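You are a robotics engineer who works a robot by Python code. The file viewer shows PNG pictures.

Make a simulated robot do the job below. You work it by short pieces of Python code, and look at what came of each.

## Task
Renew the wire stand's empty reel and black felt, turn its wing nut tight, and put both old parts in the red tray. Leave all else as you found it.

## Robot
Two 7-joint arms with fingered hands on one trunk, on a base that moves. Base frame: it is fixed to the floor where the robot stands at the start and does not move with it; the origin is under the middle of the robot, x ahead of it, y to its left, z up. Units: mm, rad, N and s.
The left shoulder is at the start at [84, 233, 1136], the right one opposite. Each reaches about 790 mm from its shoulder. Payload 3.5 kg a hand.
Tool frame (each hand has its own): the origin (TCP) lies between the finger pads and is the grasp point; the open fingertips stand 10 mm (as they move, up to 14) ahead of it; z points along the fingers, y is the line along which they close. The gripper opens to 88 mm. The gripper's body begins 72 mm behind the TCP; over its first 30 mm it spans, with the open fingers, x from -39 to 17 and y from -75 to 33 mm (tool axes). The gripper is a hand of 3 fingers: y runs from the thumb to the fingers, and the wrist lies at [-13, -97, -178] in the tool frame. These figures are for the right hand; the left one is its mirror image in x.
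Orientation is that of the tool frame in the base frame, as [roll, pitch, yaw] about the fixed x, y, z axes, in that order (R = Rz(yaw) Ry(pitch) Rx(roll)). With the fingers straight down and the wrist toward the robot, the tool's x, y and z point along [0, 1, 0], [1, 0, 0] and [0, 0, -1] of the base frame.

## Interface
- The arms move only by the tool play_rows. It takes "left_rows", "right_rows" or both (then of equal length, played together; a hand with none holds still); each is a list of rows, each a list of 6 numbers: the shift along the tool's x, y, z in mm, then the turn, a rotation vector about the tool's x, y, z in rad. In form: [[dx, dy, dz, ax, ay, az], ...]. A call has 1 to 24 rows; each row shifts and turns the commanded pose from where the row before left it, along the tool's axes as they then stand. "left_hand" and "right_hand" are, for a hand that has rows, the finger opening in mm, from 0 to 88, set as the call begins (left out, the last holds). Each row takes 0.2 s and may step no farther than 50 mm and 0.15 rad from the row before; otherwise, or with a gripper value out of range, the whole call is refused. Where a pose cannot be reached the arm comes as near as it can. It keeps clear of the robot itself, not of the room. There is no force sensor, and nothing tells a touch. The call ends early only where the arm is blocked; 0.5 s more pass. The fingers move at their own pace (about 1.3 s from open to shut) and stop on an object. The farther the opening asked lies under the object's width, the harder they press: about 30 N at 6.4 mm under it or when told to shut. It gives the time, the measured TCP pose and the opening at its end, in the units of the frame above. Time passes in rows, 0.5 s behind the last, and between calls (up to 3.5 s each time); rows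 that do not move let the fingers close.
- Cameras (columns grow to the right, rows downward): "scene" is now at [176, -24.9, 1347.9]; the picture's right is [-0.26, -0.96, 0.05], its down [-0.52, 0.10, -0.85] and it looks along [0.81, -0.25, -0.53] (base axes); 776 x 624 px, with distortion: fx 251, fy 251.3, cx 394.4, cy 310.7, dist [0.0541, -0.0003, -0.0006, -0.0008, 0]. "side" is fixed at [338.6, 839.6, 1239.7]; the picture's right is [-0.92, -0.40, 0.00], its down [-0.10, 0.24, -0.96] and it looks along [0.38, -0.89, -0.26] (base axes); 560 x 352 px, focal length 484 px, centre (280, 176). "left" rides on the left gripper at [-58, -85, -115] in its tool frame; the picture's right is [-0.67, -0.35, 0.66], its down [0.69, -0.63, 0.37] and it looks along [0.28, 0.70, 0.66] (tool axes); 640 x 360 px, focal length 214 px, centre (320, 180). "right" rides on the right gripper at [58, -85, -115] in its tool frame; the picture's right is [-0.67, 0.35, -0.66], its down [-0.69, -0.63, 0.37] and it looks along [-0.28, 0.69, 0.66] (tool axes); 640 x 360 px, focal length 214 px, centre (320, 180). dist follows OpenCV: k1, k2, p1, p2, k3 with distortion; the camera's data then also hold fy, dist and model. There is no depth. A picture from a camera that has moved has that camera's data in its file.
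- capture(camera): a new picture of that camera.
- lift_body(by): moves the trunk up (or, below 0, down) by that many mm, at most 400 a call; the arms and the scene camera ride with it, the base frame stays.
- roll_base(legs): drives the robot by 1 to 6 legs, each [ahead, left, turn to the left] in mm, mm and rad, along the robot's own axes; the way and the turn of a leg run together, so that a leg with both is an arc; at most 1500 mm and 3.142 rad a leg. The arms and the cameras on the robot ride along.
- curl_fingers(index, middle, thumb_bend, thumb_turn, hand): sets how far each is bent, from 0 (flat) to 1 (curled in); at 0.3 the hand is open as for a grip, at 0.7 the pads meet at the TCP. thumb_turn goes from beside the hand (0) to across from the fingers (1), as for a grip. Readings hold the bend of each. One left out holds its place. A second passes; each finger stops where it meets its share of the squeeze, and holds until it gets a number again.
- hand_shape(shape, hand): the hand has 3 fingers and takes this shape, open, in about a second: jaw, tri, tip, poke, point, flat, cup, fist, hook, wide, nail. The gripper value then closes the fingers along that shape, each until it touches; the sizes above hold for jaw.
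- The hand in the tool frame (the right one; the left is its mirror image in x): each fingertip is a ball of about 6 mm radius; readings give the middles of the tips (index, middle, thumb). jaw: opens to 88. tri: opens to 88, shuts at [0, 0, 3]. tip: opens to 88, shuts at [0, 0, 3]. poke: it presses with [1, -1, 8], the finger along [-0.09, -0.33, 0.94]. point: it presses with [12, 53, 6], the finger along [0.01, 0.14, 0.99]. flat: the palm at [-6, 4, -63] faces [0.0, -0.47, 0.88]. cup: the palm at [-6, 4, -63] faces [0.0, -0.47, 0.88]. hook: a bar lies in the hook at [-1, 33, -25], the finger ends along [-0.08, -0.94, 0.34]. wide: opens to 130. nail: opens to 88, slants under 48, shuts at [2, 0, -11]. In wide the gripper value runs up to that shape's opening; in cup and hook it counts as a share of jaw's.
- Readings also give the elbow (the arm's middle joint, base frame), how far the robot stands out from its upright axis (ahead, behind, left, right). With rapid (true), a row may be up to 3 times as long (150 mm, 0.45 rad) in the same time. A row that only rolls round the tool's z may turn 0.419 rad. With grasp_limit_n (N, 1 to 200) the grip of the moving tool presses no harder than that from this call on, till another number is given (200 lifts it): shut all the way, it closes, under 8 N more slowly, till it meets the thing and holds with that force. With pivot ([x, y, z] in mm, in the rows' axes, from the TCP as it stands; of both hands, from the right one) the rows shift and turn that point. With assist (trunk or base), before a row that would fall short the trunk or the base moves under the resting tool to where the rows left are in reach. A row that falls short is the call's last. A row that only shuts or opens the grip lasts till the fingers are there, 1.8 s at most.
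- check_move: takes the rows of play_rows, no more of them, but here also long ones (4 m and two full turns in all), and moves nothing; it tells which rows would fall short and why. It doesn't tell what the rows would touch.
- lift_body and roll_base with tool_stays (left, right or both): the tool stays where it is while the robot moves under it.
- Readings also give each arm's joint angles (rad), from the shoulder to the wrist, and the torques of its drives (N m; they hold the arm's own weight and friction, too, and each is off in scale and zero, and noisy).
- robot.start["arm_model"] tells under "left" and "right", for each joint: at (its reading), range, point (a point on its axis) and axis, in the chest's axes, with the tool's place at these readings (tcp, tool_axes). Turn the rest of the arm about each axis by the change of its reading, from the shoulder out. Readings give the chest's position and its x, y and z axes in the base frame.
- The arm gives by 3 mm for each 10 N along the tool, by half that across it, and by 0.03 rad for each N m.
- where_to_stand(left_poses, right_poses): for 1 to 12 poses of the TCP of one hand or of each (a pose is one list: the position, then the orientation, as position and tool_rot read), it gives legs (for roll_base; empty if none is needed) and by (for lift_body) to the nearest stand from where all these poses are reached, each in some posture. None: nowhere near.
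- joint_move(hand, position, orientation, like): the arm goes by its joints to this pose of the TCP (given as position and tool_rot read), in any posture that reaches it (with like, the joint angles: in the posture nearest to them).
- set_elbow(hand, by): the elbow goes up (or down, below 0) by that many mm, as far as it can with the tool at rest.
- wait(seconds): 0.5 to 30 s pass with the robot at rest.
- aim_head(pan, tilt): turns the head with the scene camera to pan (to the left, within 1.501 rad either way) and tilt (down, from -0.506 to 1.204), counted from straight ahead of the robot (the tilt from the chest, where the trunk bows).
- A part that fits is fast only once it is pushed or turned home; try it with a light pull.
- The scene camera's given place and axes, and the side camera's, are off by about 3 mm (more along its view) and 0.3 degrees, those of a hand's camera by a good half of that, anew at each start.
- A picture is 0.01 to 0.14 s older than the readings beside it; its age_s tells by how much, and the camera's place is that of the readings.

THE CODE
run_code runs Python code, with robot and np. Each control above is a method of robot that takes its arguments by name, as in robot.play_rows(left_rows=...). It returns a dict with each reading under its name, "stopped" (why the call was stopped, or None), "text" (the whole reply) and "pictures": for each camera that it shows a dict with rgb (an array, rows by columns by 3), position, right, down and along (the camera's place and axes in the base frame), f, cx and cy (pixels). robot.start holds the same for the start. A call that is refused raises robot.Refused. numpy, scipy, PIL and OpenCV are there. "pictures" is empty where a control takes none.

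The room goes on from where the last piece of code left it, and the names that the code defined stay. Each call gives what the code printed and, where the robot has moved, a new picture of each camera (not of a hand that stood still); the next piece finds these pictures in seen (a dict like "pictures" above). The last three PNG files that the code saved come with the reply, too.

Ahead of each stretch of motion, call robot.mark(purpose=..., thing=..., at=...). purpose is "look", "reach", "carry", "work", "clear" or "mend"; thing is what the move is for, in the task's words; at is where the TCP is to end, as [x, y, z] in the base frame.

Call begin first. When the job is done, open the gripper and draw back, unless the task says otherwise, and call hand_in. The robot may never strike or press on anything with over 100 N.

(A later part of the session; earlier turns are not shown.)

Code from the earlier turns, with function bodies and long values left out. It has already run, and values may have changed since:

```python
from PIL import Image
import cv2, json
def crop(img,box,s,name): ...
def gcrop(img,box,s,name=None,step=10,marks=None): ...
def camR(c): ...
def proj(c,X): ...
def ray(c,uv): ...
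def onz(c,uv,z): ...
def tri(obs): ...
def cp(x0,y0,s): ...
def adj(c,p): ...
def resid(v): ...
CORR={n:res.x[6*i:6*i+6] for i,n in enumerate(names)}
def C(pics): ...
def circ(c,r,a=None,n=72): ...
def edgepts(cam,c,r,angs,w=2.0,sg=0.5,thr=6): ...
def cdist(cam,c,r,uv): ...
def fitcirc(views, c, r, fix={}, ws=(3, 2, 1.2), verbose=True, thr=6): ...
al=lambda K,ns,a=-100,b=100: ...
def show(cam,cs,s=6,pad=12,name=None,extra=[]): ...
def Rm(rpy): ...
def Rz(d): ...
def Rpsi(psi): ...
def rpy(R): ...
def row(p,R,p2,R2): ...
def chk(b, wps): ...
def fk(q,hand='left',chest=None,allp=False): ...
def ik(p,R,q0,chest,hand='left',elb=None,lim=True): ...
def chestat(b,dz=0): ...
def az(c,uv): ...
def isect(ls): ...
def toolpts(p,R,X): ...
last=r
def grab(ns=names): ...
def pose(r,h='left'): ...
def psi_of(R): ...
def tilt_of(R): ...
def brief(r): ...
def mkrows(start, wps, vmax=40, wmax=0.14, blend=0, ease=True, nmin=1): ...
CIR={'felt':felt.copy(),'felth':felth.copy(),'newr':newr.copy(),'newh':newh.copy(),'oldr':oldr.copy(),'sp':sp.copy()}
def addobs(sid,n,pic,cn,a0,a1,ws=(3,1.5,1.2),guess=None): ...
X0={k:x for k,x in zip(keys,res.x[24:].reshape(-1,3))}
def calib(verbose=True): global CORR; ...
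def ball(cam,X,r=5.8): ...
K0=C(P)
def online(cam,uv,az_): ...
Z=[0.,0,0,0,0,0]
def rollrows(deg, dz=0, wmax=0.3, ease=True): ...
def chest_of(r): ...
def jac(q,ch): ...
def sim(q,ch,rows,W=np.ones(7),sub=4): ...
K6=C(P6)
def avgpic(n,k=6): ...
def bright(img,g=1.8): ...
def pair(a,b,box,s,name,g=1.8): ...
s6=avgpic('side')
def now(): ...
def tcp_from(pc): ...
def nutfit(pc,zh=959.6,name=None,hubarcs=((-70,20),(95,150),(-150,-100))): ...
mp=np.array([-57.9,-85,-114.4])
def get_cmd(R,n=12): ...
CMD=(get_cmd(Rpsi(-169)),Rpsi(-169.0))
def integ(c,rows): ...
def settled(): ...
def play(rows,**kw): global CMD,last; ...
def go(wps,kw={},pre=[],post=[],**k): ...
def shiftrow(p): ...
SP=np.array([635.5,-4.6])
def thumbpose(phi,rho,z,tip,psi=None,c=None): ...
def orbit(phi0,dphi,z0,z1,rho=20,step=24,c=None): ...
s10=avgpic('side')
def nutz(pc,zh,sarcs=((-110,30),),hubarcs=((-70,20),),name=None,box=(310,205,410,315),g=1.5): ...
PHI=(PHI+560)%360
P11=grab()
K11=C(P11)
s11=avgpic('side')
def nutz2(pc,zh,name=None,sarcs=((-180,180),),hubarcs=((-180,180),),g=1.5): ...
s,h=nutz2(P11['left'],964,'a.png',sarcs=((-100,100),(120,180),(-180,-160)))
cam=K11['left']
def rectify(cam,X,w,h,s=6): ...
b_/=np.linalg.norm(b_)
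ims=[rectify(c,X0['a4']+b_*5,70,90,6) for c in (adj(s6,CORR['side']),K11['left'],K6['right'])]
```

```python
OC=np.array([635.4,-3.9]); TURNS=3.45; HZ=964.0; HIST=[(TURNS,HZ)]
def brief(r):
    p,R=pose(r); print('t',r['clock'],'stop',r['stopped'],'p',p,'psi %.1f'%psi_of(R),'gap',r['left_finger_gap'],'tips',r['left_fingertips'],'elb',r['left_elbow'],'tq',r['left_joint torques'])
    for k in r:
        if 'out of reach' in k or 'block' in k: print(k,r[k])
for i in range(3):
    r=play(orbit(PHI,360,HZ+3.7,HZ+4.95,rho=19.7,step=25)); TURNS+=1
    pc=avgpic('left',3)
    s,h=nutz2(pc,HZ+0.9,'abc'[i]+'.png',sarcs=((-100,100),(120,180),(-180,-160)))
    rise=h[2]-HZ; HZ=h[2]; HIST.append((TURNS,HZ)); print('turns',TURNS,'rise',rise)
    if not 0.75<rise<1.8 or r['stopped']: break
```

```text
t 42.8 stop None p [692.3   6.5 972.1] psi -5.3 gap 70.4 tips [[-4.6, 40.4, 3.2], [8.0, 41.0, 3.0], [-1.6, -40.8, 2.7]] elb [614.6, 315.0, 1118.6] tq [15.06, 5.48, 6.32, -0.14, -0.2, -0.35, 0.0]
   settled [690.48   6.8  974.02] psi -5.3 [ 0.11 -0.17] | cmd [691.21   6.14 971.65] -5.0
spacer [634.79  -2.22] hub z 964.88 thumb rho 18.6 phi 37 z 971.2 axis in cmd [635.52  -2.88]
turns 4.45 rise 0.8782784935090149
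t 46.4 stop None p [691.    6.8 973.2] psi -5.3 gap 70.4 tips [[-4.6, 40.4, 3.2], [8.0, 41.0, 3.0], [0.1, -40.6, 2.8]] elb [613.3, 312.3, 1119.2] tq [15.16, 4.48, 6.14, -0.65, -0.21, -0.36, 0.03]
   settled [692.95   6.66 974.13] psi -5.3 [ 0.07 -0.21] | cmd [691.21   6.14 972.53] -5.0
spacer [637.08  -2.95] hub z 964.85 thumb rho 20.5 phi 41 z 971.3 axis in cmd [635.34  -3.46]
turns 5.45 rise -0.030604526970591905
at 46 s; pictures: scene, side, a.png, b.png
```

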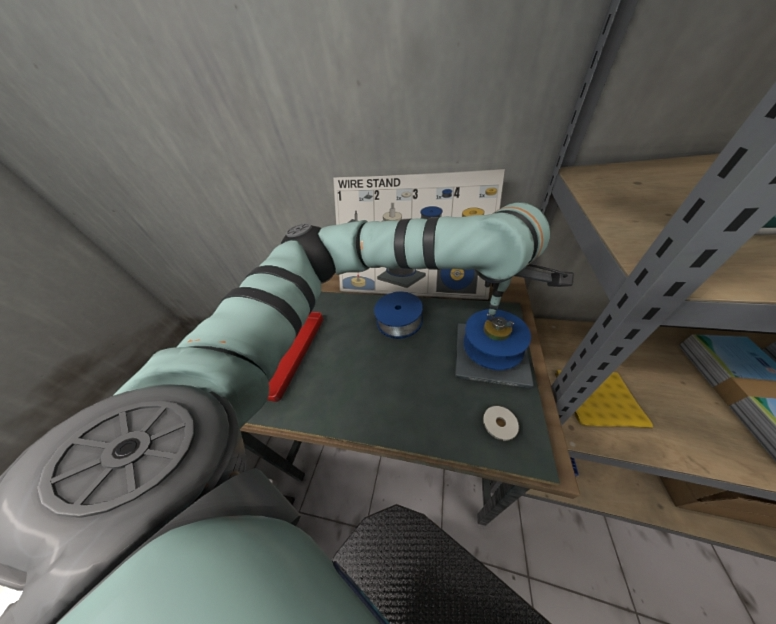

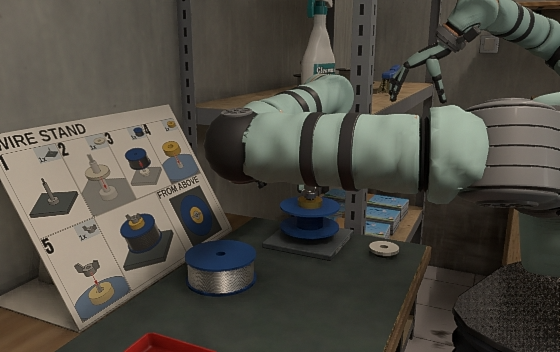

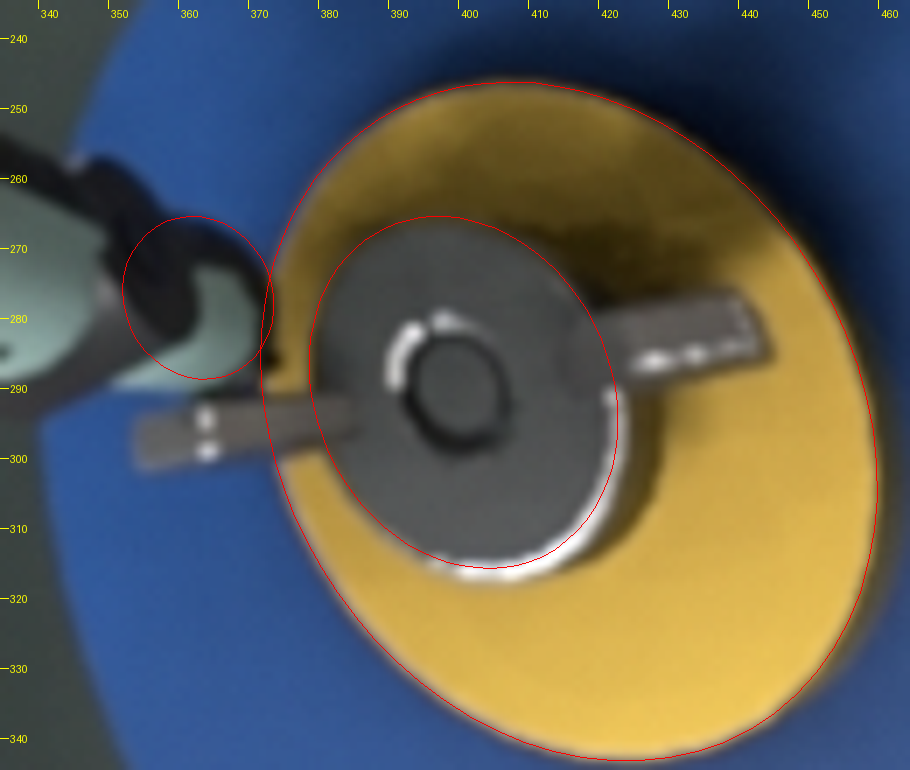

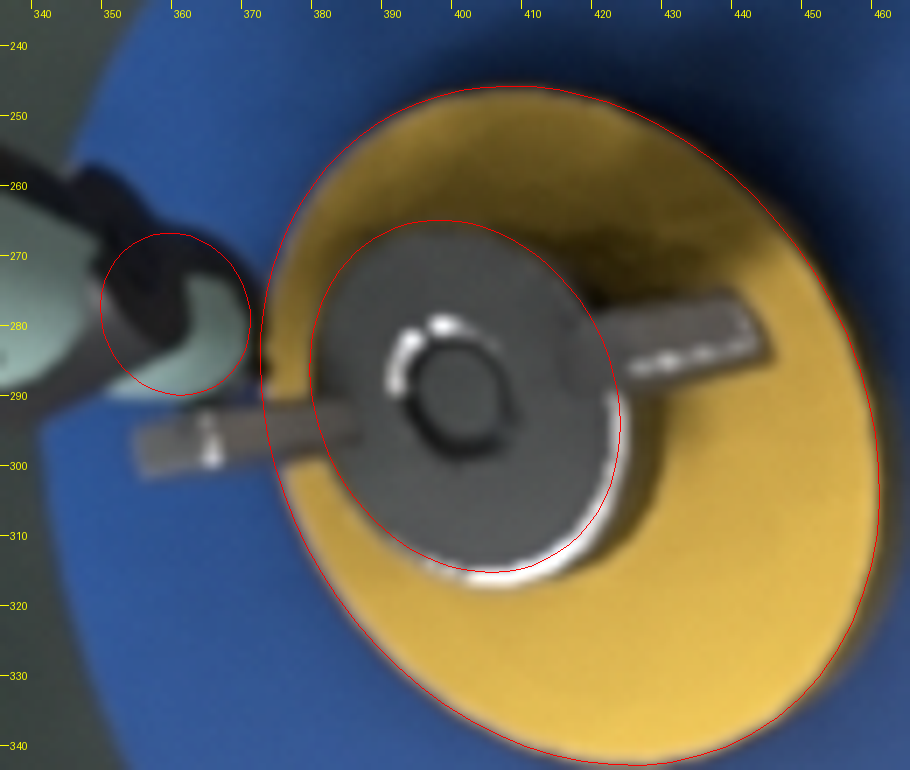

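```python
SP=np.array([635.5,-3.8])
robot.mark(purpose='reach',thing='wing nut',at=[635.5,-3.8,965.8])
r=go([([690,6,989],Rpsi(-7)),([638,-3,990],Rpsi(-26)),([SP[0],SP[1],980],Rpsi(-26)),([SP[0],SP[1],965.8],Rpsi(-26),1.5)],vmax=18,blend=0.5,kw=dict(left_hand=38))
pc=avgpic('left',3); PN0=pc; CN0=CMD
s,h=nutz2(pc,HZ,'a.png',sarcs=((-110,30),),hubarcs=((-90,0),(100,180)))
```

```text
7 rows
t 48.2 stop None p [636.4  -3.1 967.5] psi -25.9 gap 36.5 tips [[-5.3, 24.7, 2.7], [8.5, 24.8, 3.0], [0.2, -25.6, 2.8]] elb [611.4, 330.0, 1094.3] tq [13.4, 4.5, 5.88, -0.08, -0.29, -0.2, 0.05]
   settled [635.42  -3.   967.91] psi -25.9 [-0.02 -0.2 ] | cmd [635.5  -3.8 965.8] -26.0
spacer [635.    -3.48] hub z 964.71 thumb rho 25.4 phi 152 z 965.1 axis in cmd [635.08  -4.28]
at 48 s; pictures: scene, left, side, a.png
```

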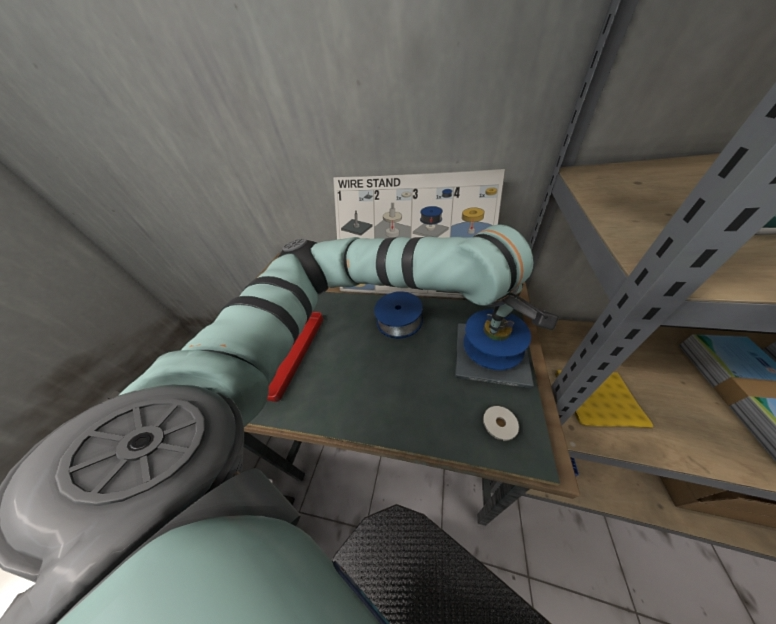

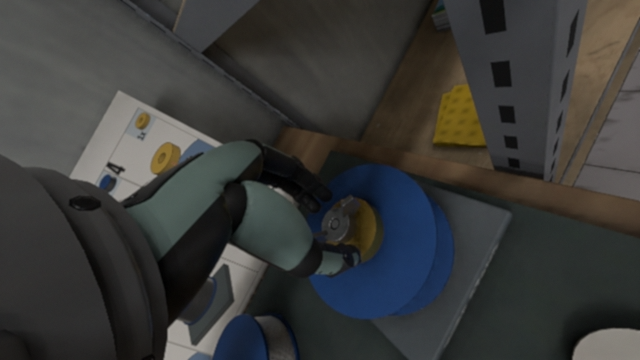

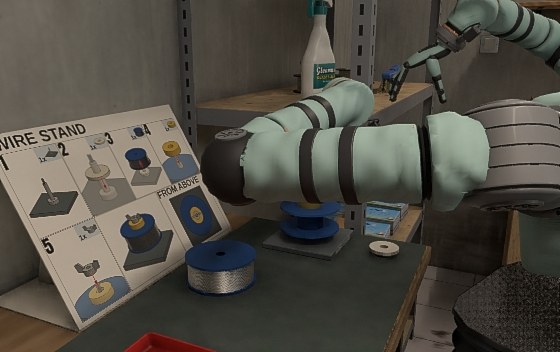

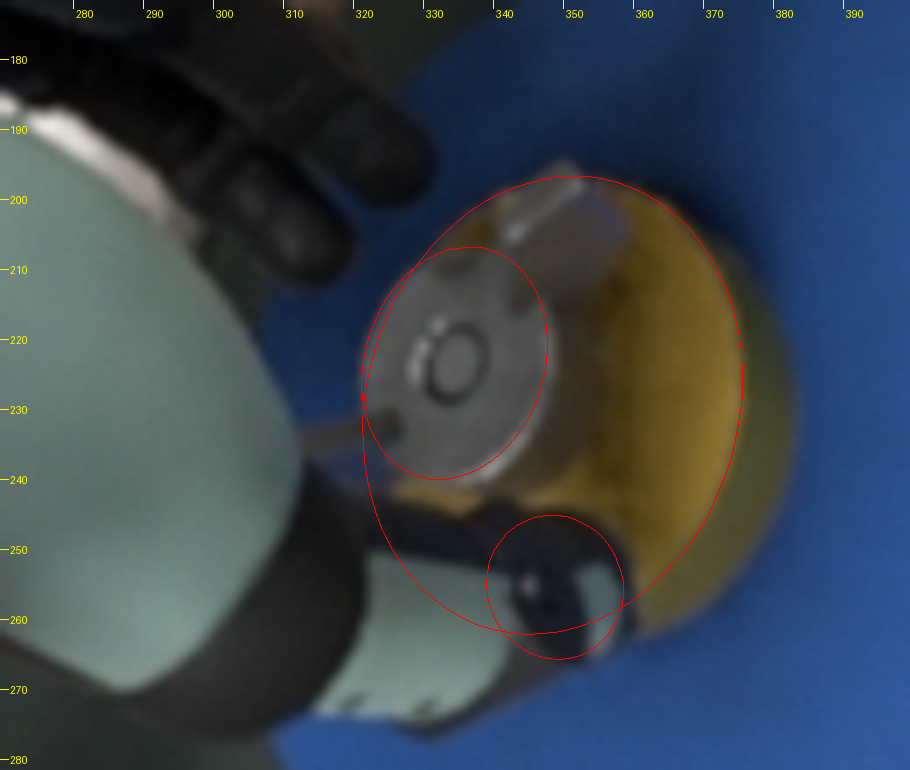

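```python
cam=adj(PN0['left'] if 'left' in PN0 else PN0,CORR['left'])
o=fitcirc([(cam,-110,20),(cam,100,200)],np.r_[SP,CIR['oldr'][2]],CIR['oldr'][3],fix={3:CIR['oldr'][3]},ws=(3,2,1.2))
r=play([shiftrow([635.3,-4.0,963.8])])
r=play([Z],left_hand=0)
robot.mark(purpose='carry',thing='wing nut',at=[612,245,873])
r=play([[0,0,-2.5,0,0,0],[0,0,-2.5,0,0,0]])
pc=avgpic('left',3)
gcrop(bright(pc['rgb'],1.5),(280,170,400,290),8,'a.png')
gcrop(bright(avgpic('right',2)['rgb'],1.5),(150,40,240,130),10,'b.png')
```

```text
[635.02  -3.59 938.    57.83] n 44 med 0.08
t 48.6 stop None p [635.8  -2.8 964.7] psi -25.9 gap 36.5 tips [[-5.3, 24.7, 2.7], [8.5, 24.8, 3.0], [0.2, -25.6, 2.8]] elb [608.6, 328.0, 1094.5] tq [13.61, 4.56, 6.2, -0.15, -0.25, -0.22, 0.01]
   settled [634.25  -3.84 965.01] psi -26.0 [-0.07 -0.29] | cmd [635.3  -4.  963.8] -26.0
t 49.9 stop None p [636.   -2.8 964.7] psi -25.9 gap 18.6 tips [[-4.1, 14.0, 3.2], [8.6, 12.5, 2.8], [-0.3, -15.9, 2.0]] elb [608.6, 328.0, 1094.5] tq [13.5, 4.94, 6.13, 0.16, -0.3, -0.2, 0.04]
   settled [634.35  -3.81 965.01] psi -26.0 [-0.07 -0.28] | cmd [635.3  -4.  963.8] -26.0
t 51.0 stop None p [637.7  -1.7 971.5] psi -25.8 gap 12.2 tips [[-4.3, 12.6, 3.6], [9.5, 9.1, 1.9], [6.7, -9.4, 0.4]] elb [611.8, 329.6, 1098.2] tq [14.0, 1.09, 5.82, 1.25, 0.43, 1.37, 0.25]
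   settled [636.47  -1.32 971.4 ] psi -25.8 [ 0.02 -0.16] | cmd [635.3  -4.  968.8] -26.0
at 51 s; pictures: scene, left, side, a.png, b.png
```

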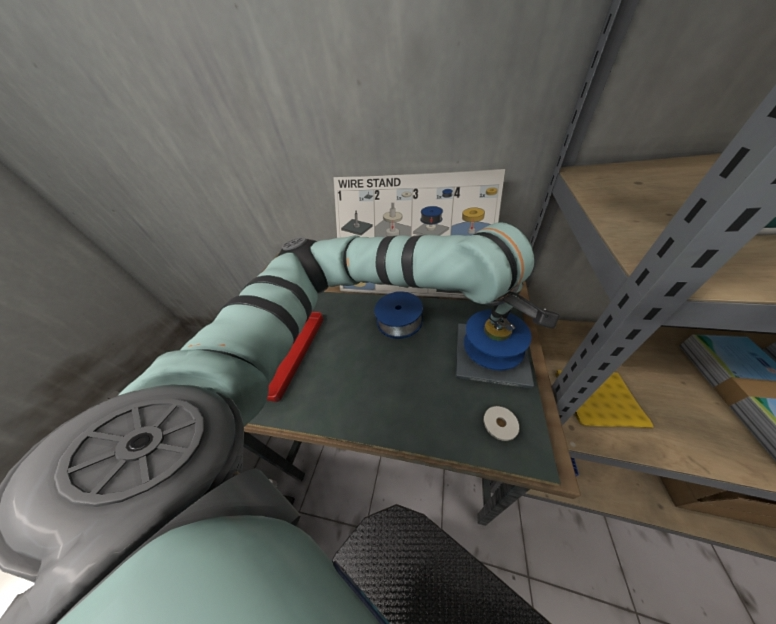

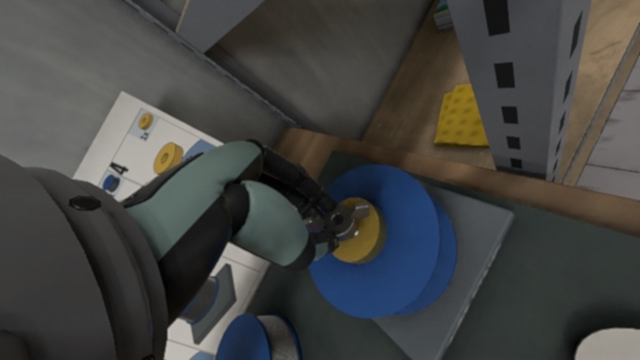

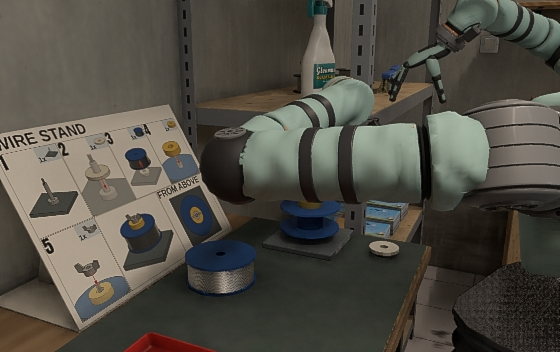

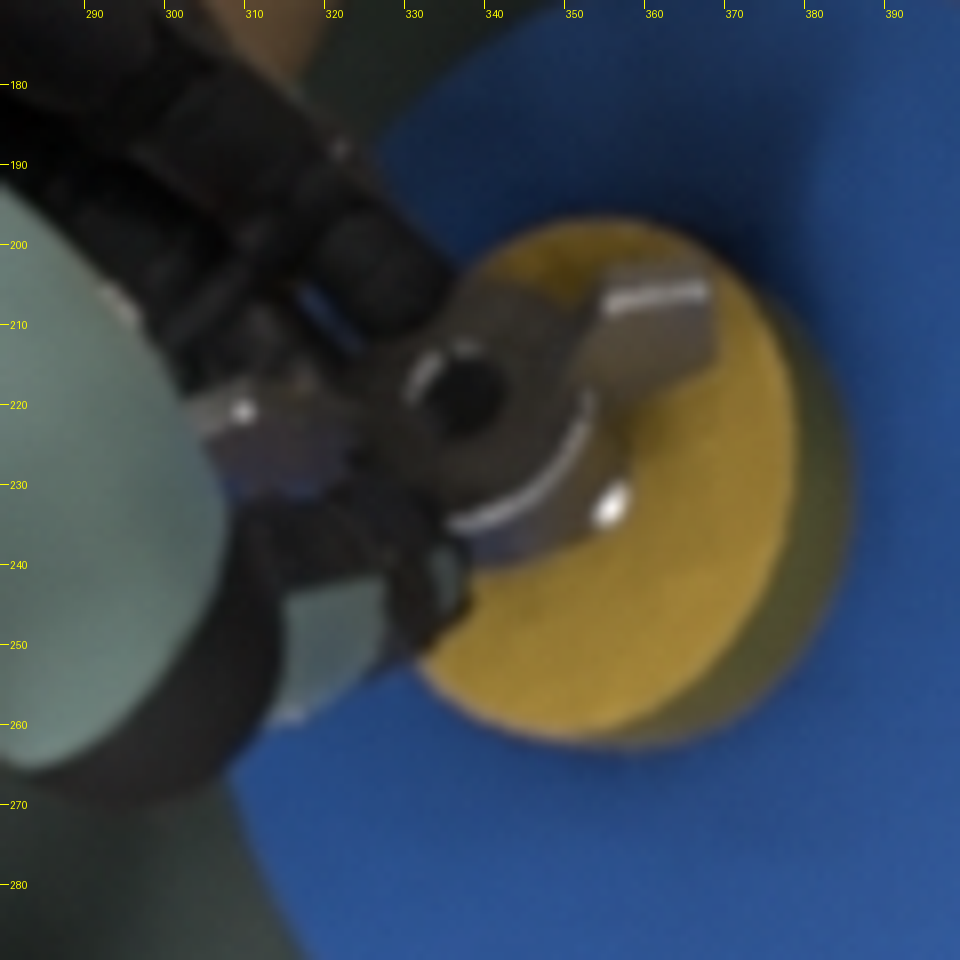

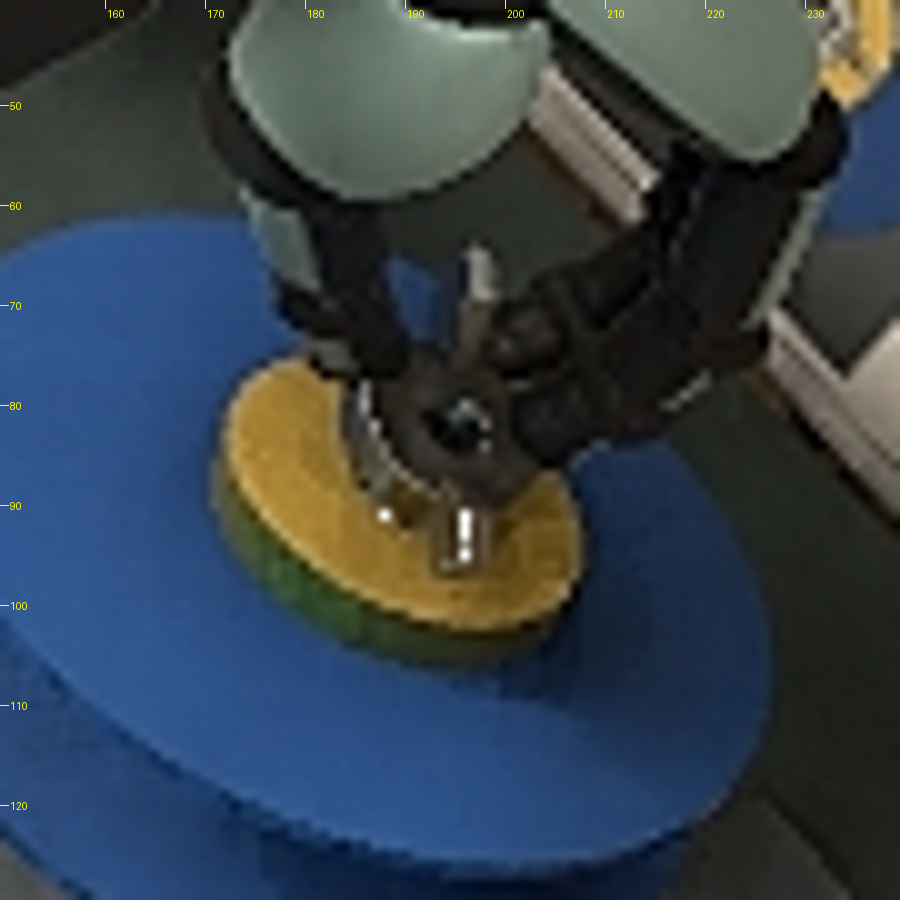

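```python
robot.mark(purpose='mend',thing='wing nut',at=[635.3,-4,964])
r=play([[0,0,2.5,0,0,0],[0,0,2.3,0,0,0]],left_hand=0,grasp_limit_n=6)
r=play([Z],left_hand=34)
pc=avgpic('left',3)
def camfix(pc,c=None,dz=1.0):
    # hand camera placed from the commanded pose (the given place is noisy)
    c=CMD if c is None else c; p,R=tcp_from(pc); q=dict(pc); q['position']=np.array(c[0])+[0,0,dz]+R@mp; return q
def intool(pc,X):
    p,R=tcp_from(pc); return (np.array(X)-p)@R
s,h=nutz2(pc,HZ,'a.png',sarcs=((-110,30),),hubarcs=((-90,0),(100,180)))
print('hub top in tool',intool(pc,h[:3]))
cam=adj(pc,CORR['left']);h2=fitcirc([(cam,-90,0),(cam,100,180)],h[:3],11.7,fix={2:h[2]},ws=(2,1.2),thr=4);print(intool(pc,h2[:3]))
```

```text
t 52.0 stop None p [638.6  -0.7 970. ] psi -25.8 gap 12.4 tips [[-4.7, 11.1, 3.2], [8.4, 8.5, 1.9], [7.9, -5.1, -0.6]] elb [612.0, 330.9, 1095.9] tq [9.48, -1.18, 2.51, 1.64, 1.58, 1.87, 0.11]
   settled [637.5   -1.04 970.36] psi -25.8 [ 0.14 -0.34] | cmd [635.3  -4.  964. ] -26.0
t 53.4 stop None p [635.3  -3.3 967. ] psi -25.9 gap 35.5 tips [[-5.2, 22.6, 3.5], [8.8, 23.3, 2.5], [-0.9, -24.4, 1.9]] elb [610.3, 328.0, 1093.7] tq [13.34, 5.3, 6.08, -0.09, -0.23, -0.19, -0.02]
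   settled [636.3   -4.39 965.35] psi -26.1 [-0.05 -0.24] | cmd [635.3  -4.  964. ] -26.0
spacer [637.75  -3.87] hub z 963.81 thumb rho 25.6 phi 158 z 963.4 axis in cmd [636.76  -3.48]
hub top in tool [1.11 1.08 1.54]
[636.59  -4.24 963.81  12.5 ] n 36 med 0.1
[0.26 0.2  1.55]
at 53 s; pictures: scene, left, side, a.png
```

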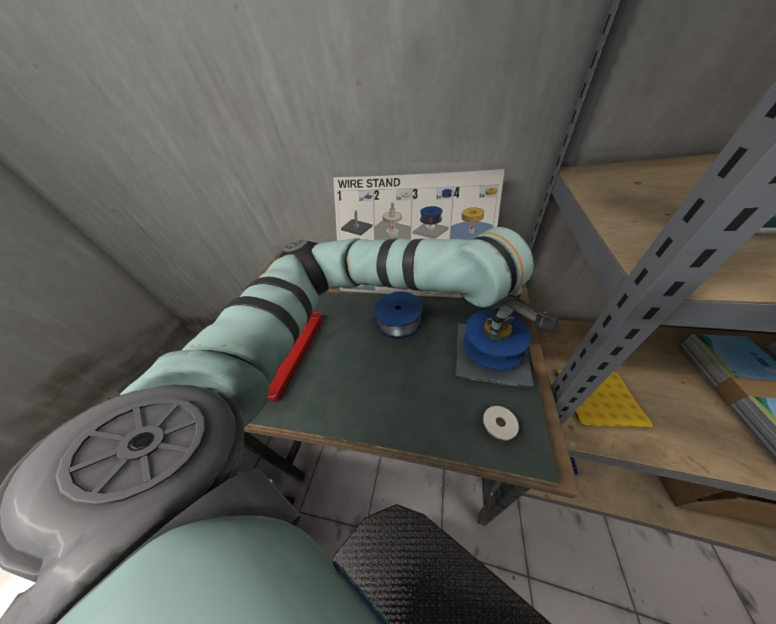

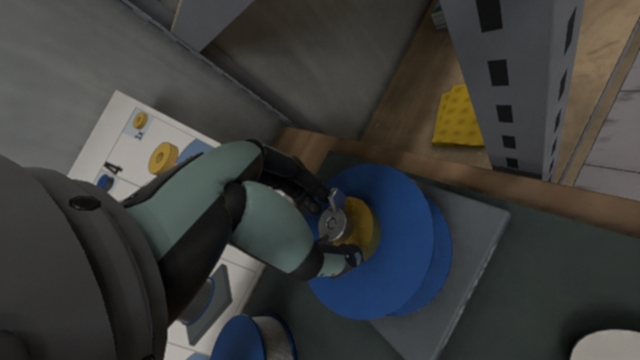

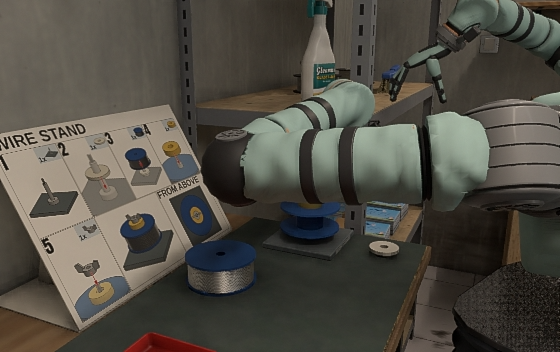

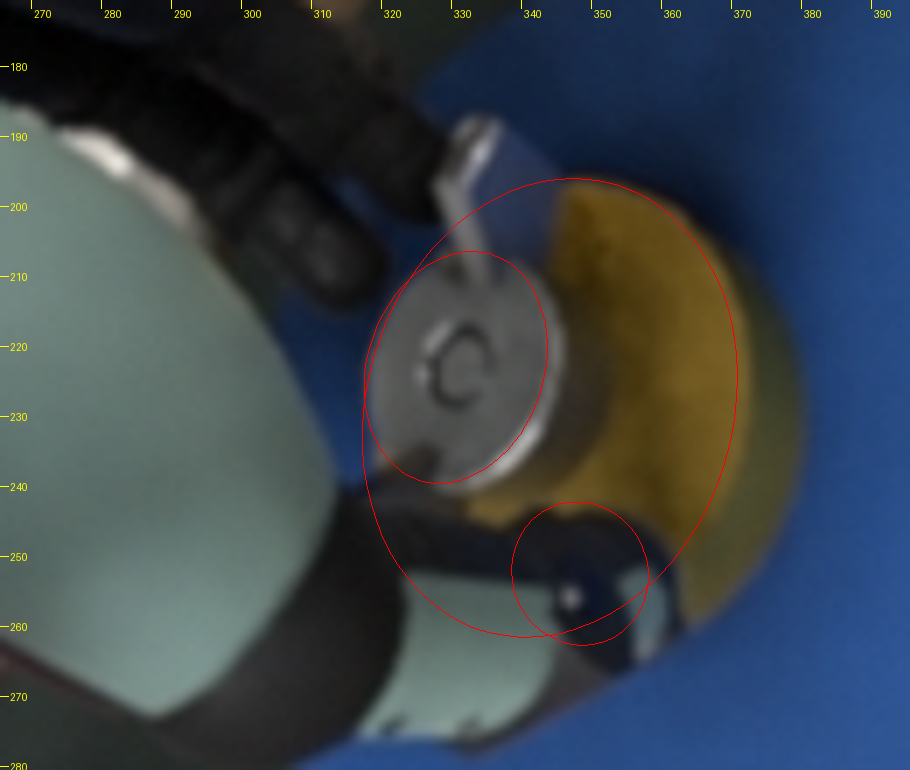

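```python
cam=adj(pc,CORR['left']); p,R=tcp_from(pc)
o=fitcirc([(cam,-110,20),(cam,100,200)],np.r_[SP,CIR['oldr'][2]],CIR['oldr'][3],fix={3:CIR['oldr'][3]},ws=(3,2,1.2)); print('reel in tool',intool(pc,o[:3]))
zh=o[2]+964.9-938.38
h2=fitcirc([(cam,-90,0),(cam,90,180),(cam,180,230)],np.r_[o[:2],zh],12,fix={2:zh},ws=(2,1.2),thr=4);print('hub',intool(pc,h2[:3]))
for uv,z in (((333.8,189),zh+8.5),((329.5,197),zh+9.5),((334,210),zh+1),((326,236),zh+1)):
    d=onz(cam,uv,z)-h2[:3]; print(d,np.degrees(np.arctan2(d[1],d[0])))
gcrop(bright(pc['rgb'],1.5),(290,170,390,270),9,'a.png',marks=[proj(cam,circ(h2,h2[3]))])
gcrop(bright(avgpic('right',2)['rgb'],1.5),(150,40,240,130),10,'b.png')
```

```text
[636.4   -4.18 937.84  57.83] n 45 med 0.09
reel in tool [ 0.34 -0.03 27.52]
[636.15  -4.21 964.36  12.42] n 50 med 0.09
hub [ 0.1  -0.21  1.  ]
[  4.15 -21.74   8.5 ] -79.203263381456
[  3.43 -15.5    9.5 ] -77.52780461830963
[ 2.1  -8.78  1.  ] -76.5735751480676
[-1.91  9.34  1.  ] 101.56882514235338
at 53 s; pictures: a.png, b.png
```

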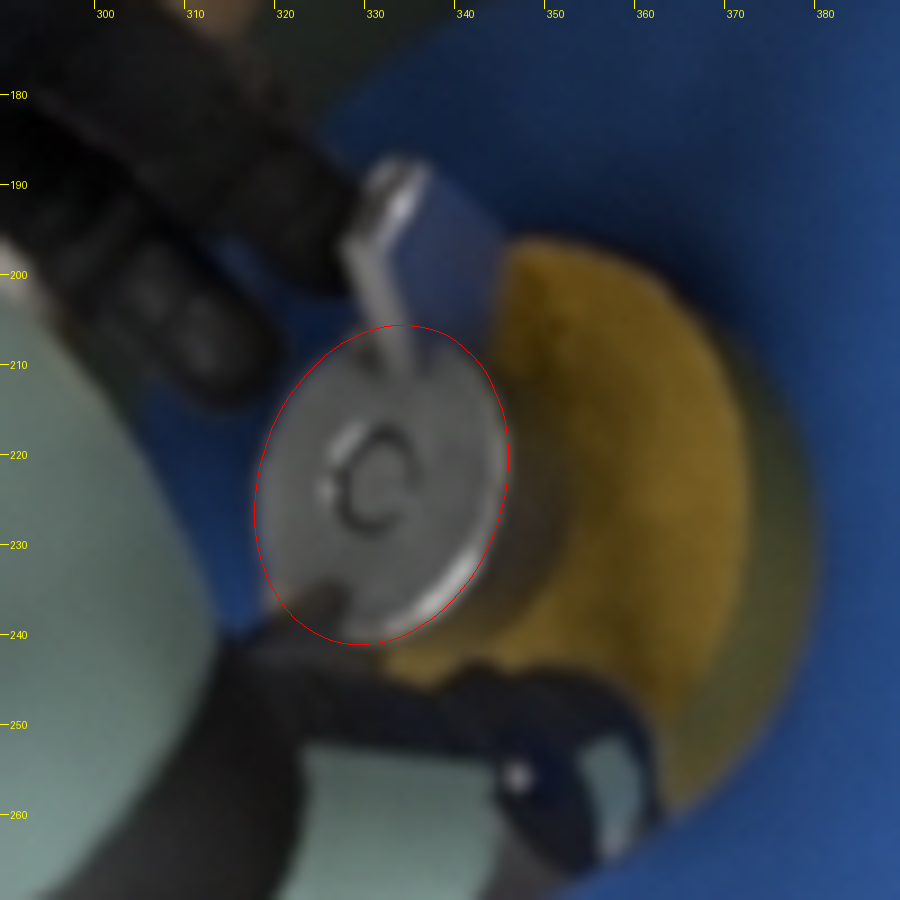

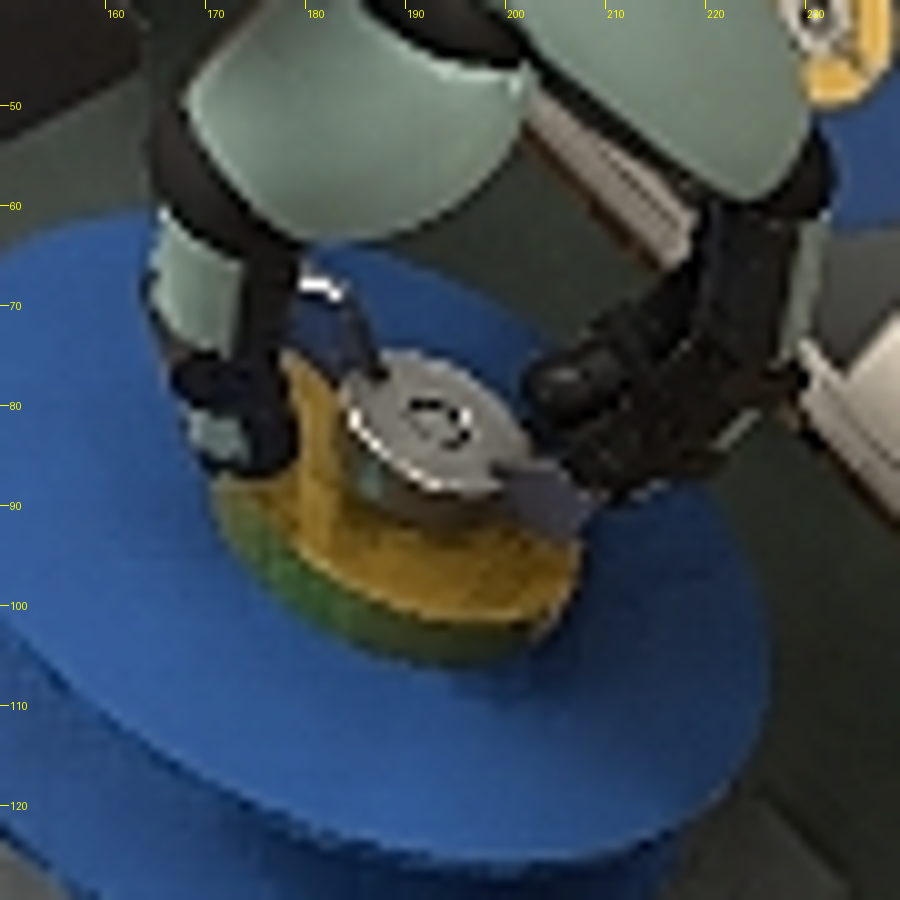

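```python
ax=CMD[0]+CMD[1]@np.array([0.2,-0.1,0]); R=Rpsi(-6); tgt=ax-R@np.array([1.5,-0.6,0])+[0,0,-0.8]
r=go([(tgt,R)],vmax=10,wmax=0.13)
def hubintool(zh_rel=964.9-938.38,name=None):
    pc=avgpic('left',3);cam=adj(pc,CORR['left']); p,R=tcp_from(pc)
    g=p+CMD[1]@np.zeros(3)+np.r_[SP-CMD[0][:2],0]
    o=fitcirc([(cam,-110,20),(cam,100,200)],np.r_[g[:2],CIR['oldr'][2]],CIR['oldr'][3],fix={3:CIR['oldr'][3]},ws=(4,2,1.2),verbose=False)
    print('reel in tool',intool(pc,o[:3]))
    if name: gcrop(bright(pc['rgb'],1.5),(290,170,390,270),9,name,marks=[proj(cam,circ(np.r_[o[:2],o[2]+zh_rel],12.2))])
    return intool(pc,o[:3])
u=hubintool(name='a.png')
if abs(u[0]-1.5)<1.1 and abs(u[1]+0.6)<2:
    r=play([Z],left_hand=0,grasp_limit_n=6)
    hubintool(name='b.png')
```

```text
4 rows
t 54.6 stop None p [637.1  -4.4 963.7] psi -6.1 gap 35.2 tips [[-5.2, 22.6, 3.5], [8.8, 23.3, 2.5], [-1.1, -24.0, 1.7]] elb [616.9, 293.7, 1128.3] tq [14.57, 4.14, 5.93, -0.82, -0.22, -0.38, 0.03]
   settled [636.05  -4.21 965.27] psi -6.0 [ 0.29 -0.22] | cmd [635.74  -5.33 963.2 ] -6.0
reel in tool [ 1.31 -0.78 26.37]
t 55.9 stop None p [637.2  -4.2 963.5] psi -6.2 gap 17.6 tips [[-4.7, 14.0, 2.2], [9.0, 12.5, 3.4], [0.6, -16.9, 2.0]] elb [616.9, 293.7, 1128.3] tq [14.13, 4.71, 6.29, -0.3, -0.42, -0.26, 0.08]
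   settled [636.06  -3.88 965.05] psi -6.1 [ 0.25 -0.16] | cmd [635.74  -5.33 963.2 ] -6.0
reel in tool [ 0.9  -1.36 26.44]
at 56 s; pictures: scene, left, side, a.png, b.png
```

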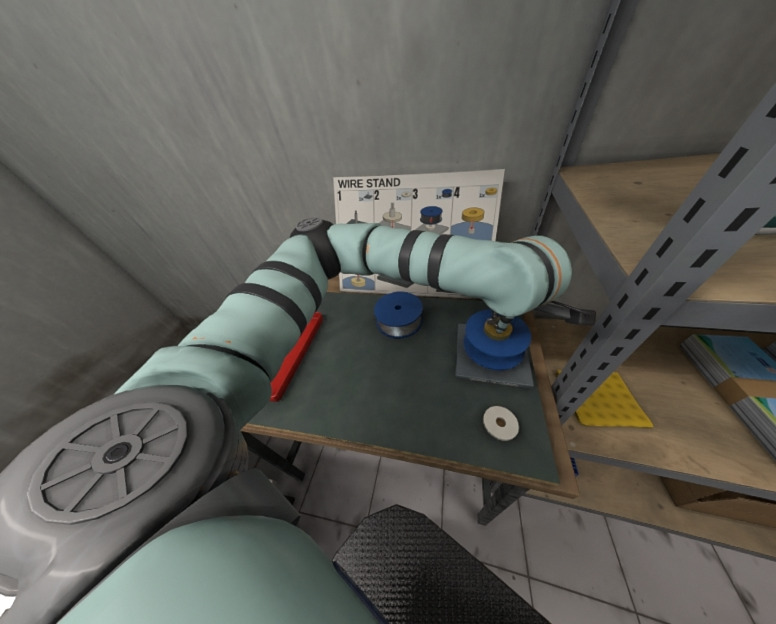

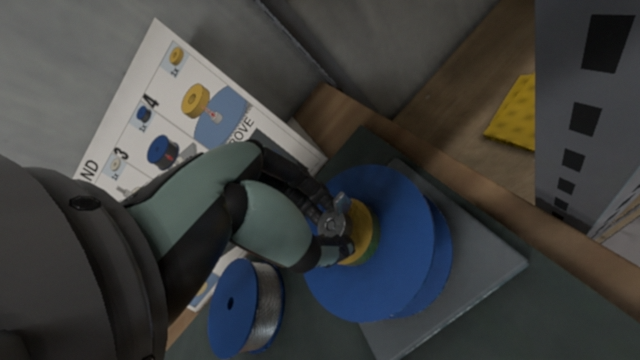

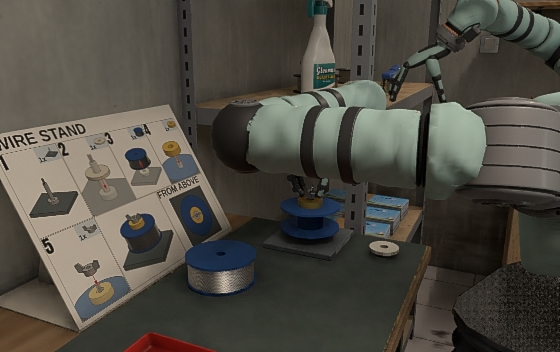

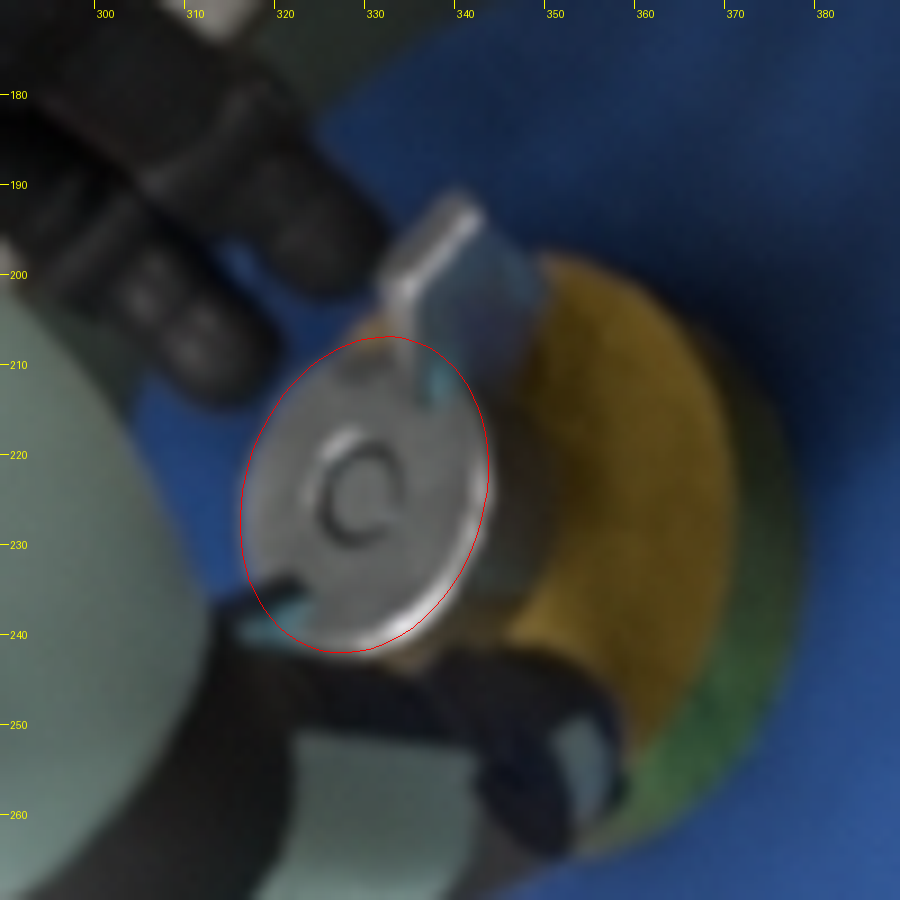

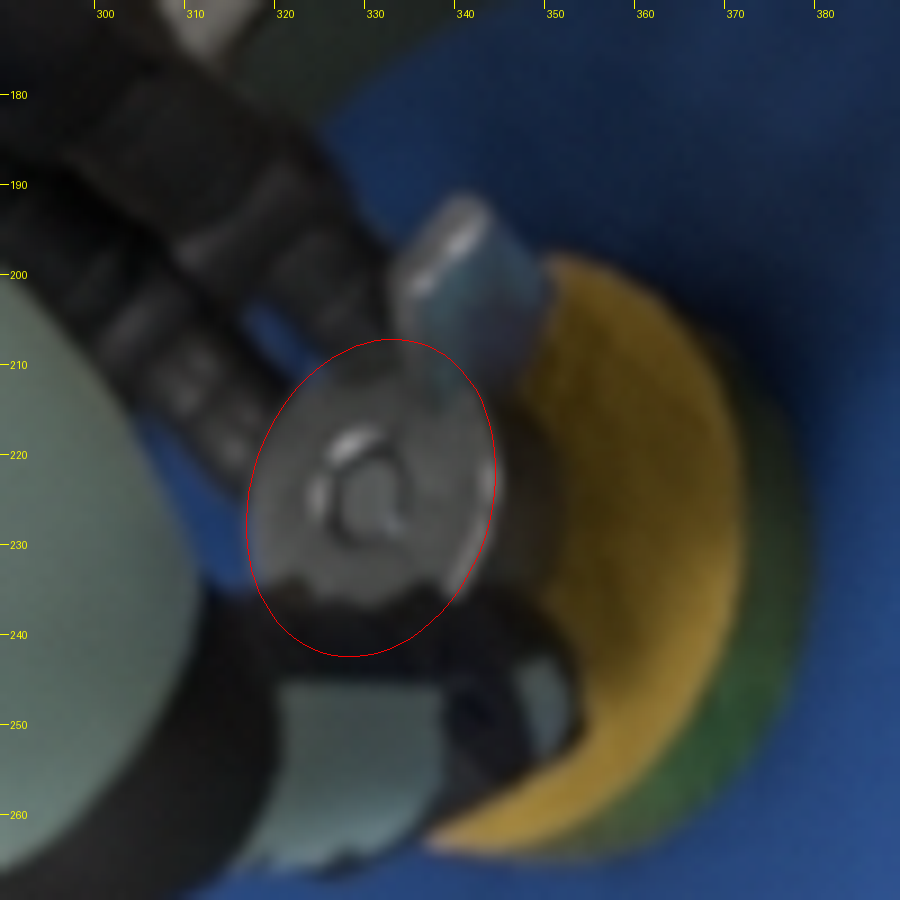

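```python
robot.mark(purpose='carry',thing='wing nut',at=[612,250,873])
r=play([[0,0,-2,0,0,-0.03],[0,0,-3,0,0,-0.03],[0,0,-4,0,0,0],[0,0,-5,0,0,0],[0,0,-6,0,0,0]])
pc=avgpic('left',3); PNH=pc
gcrop(bright(pc['rgb'],1.5),(290,170,410,280),8,'a.png')
gcrop(bright(avgpic('right',2)['rgb'],1.5),(150,30,240,120),10,'b.png')
gcrop(bright(avgpic('side',4)['rgb'],2),(280,165,340,215),16,'c.png')
```

```text
t 57.4 stop None p [636.4  -4.9 985.1] psi -2.8 gap 6.3 tips [[-4.7, 10.0, 3.6], [9.6, 6.1, 2.7], [-0.2, -10.7, 1.6]] elb [613.0, 292.0, 1145.1] tq [14.1, 4.65, 6.1, -1.06, -0.27, -0.34, -0.02]
   settled [636.01  -4.81 984.93] psi -2.8 [ 0.17 -0.47] | cmd [635.74  -5.33 983.2 ] -2.6
at 57 s; pictures: scene, left, side, a.png, b.png, c.png
```

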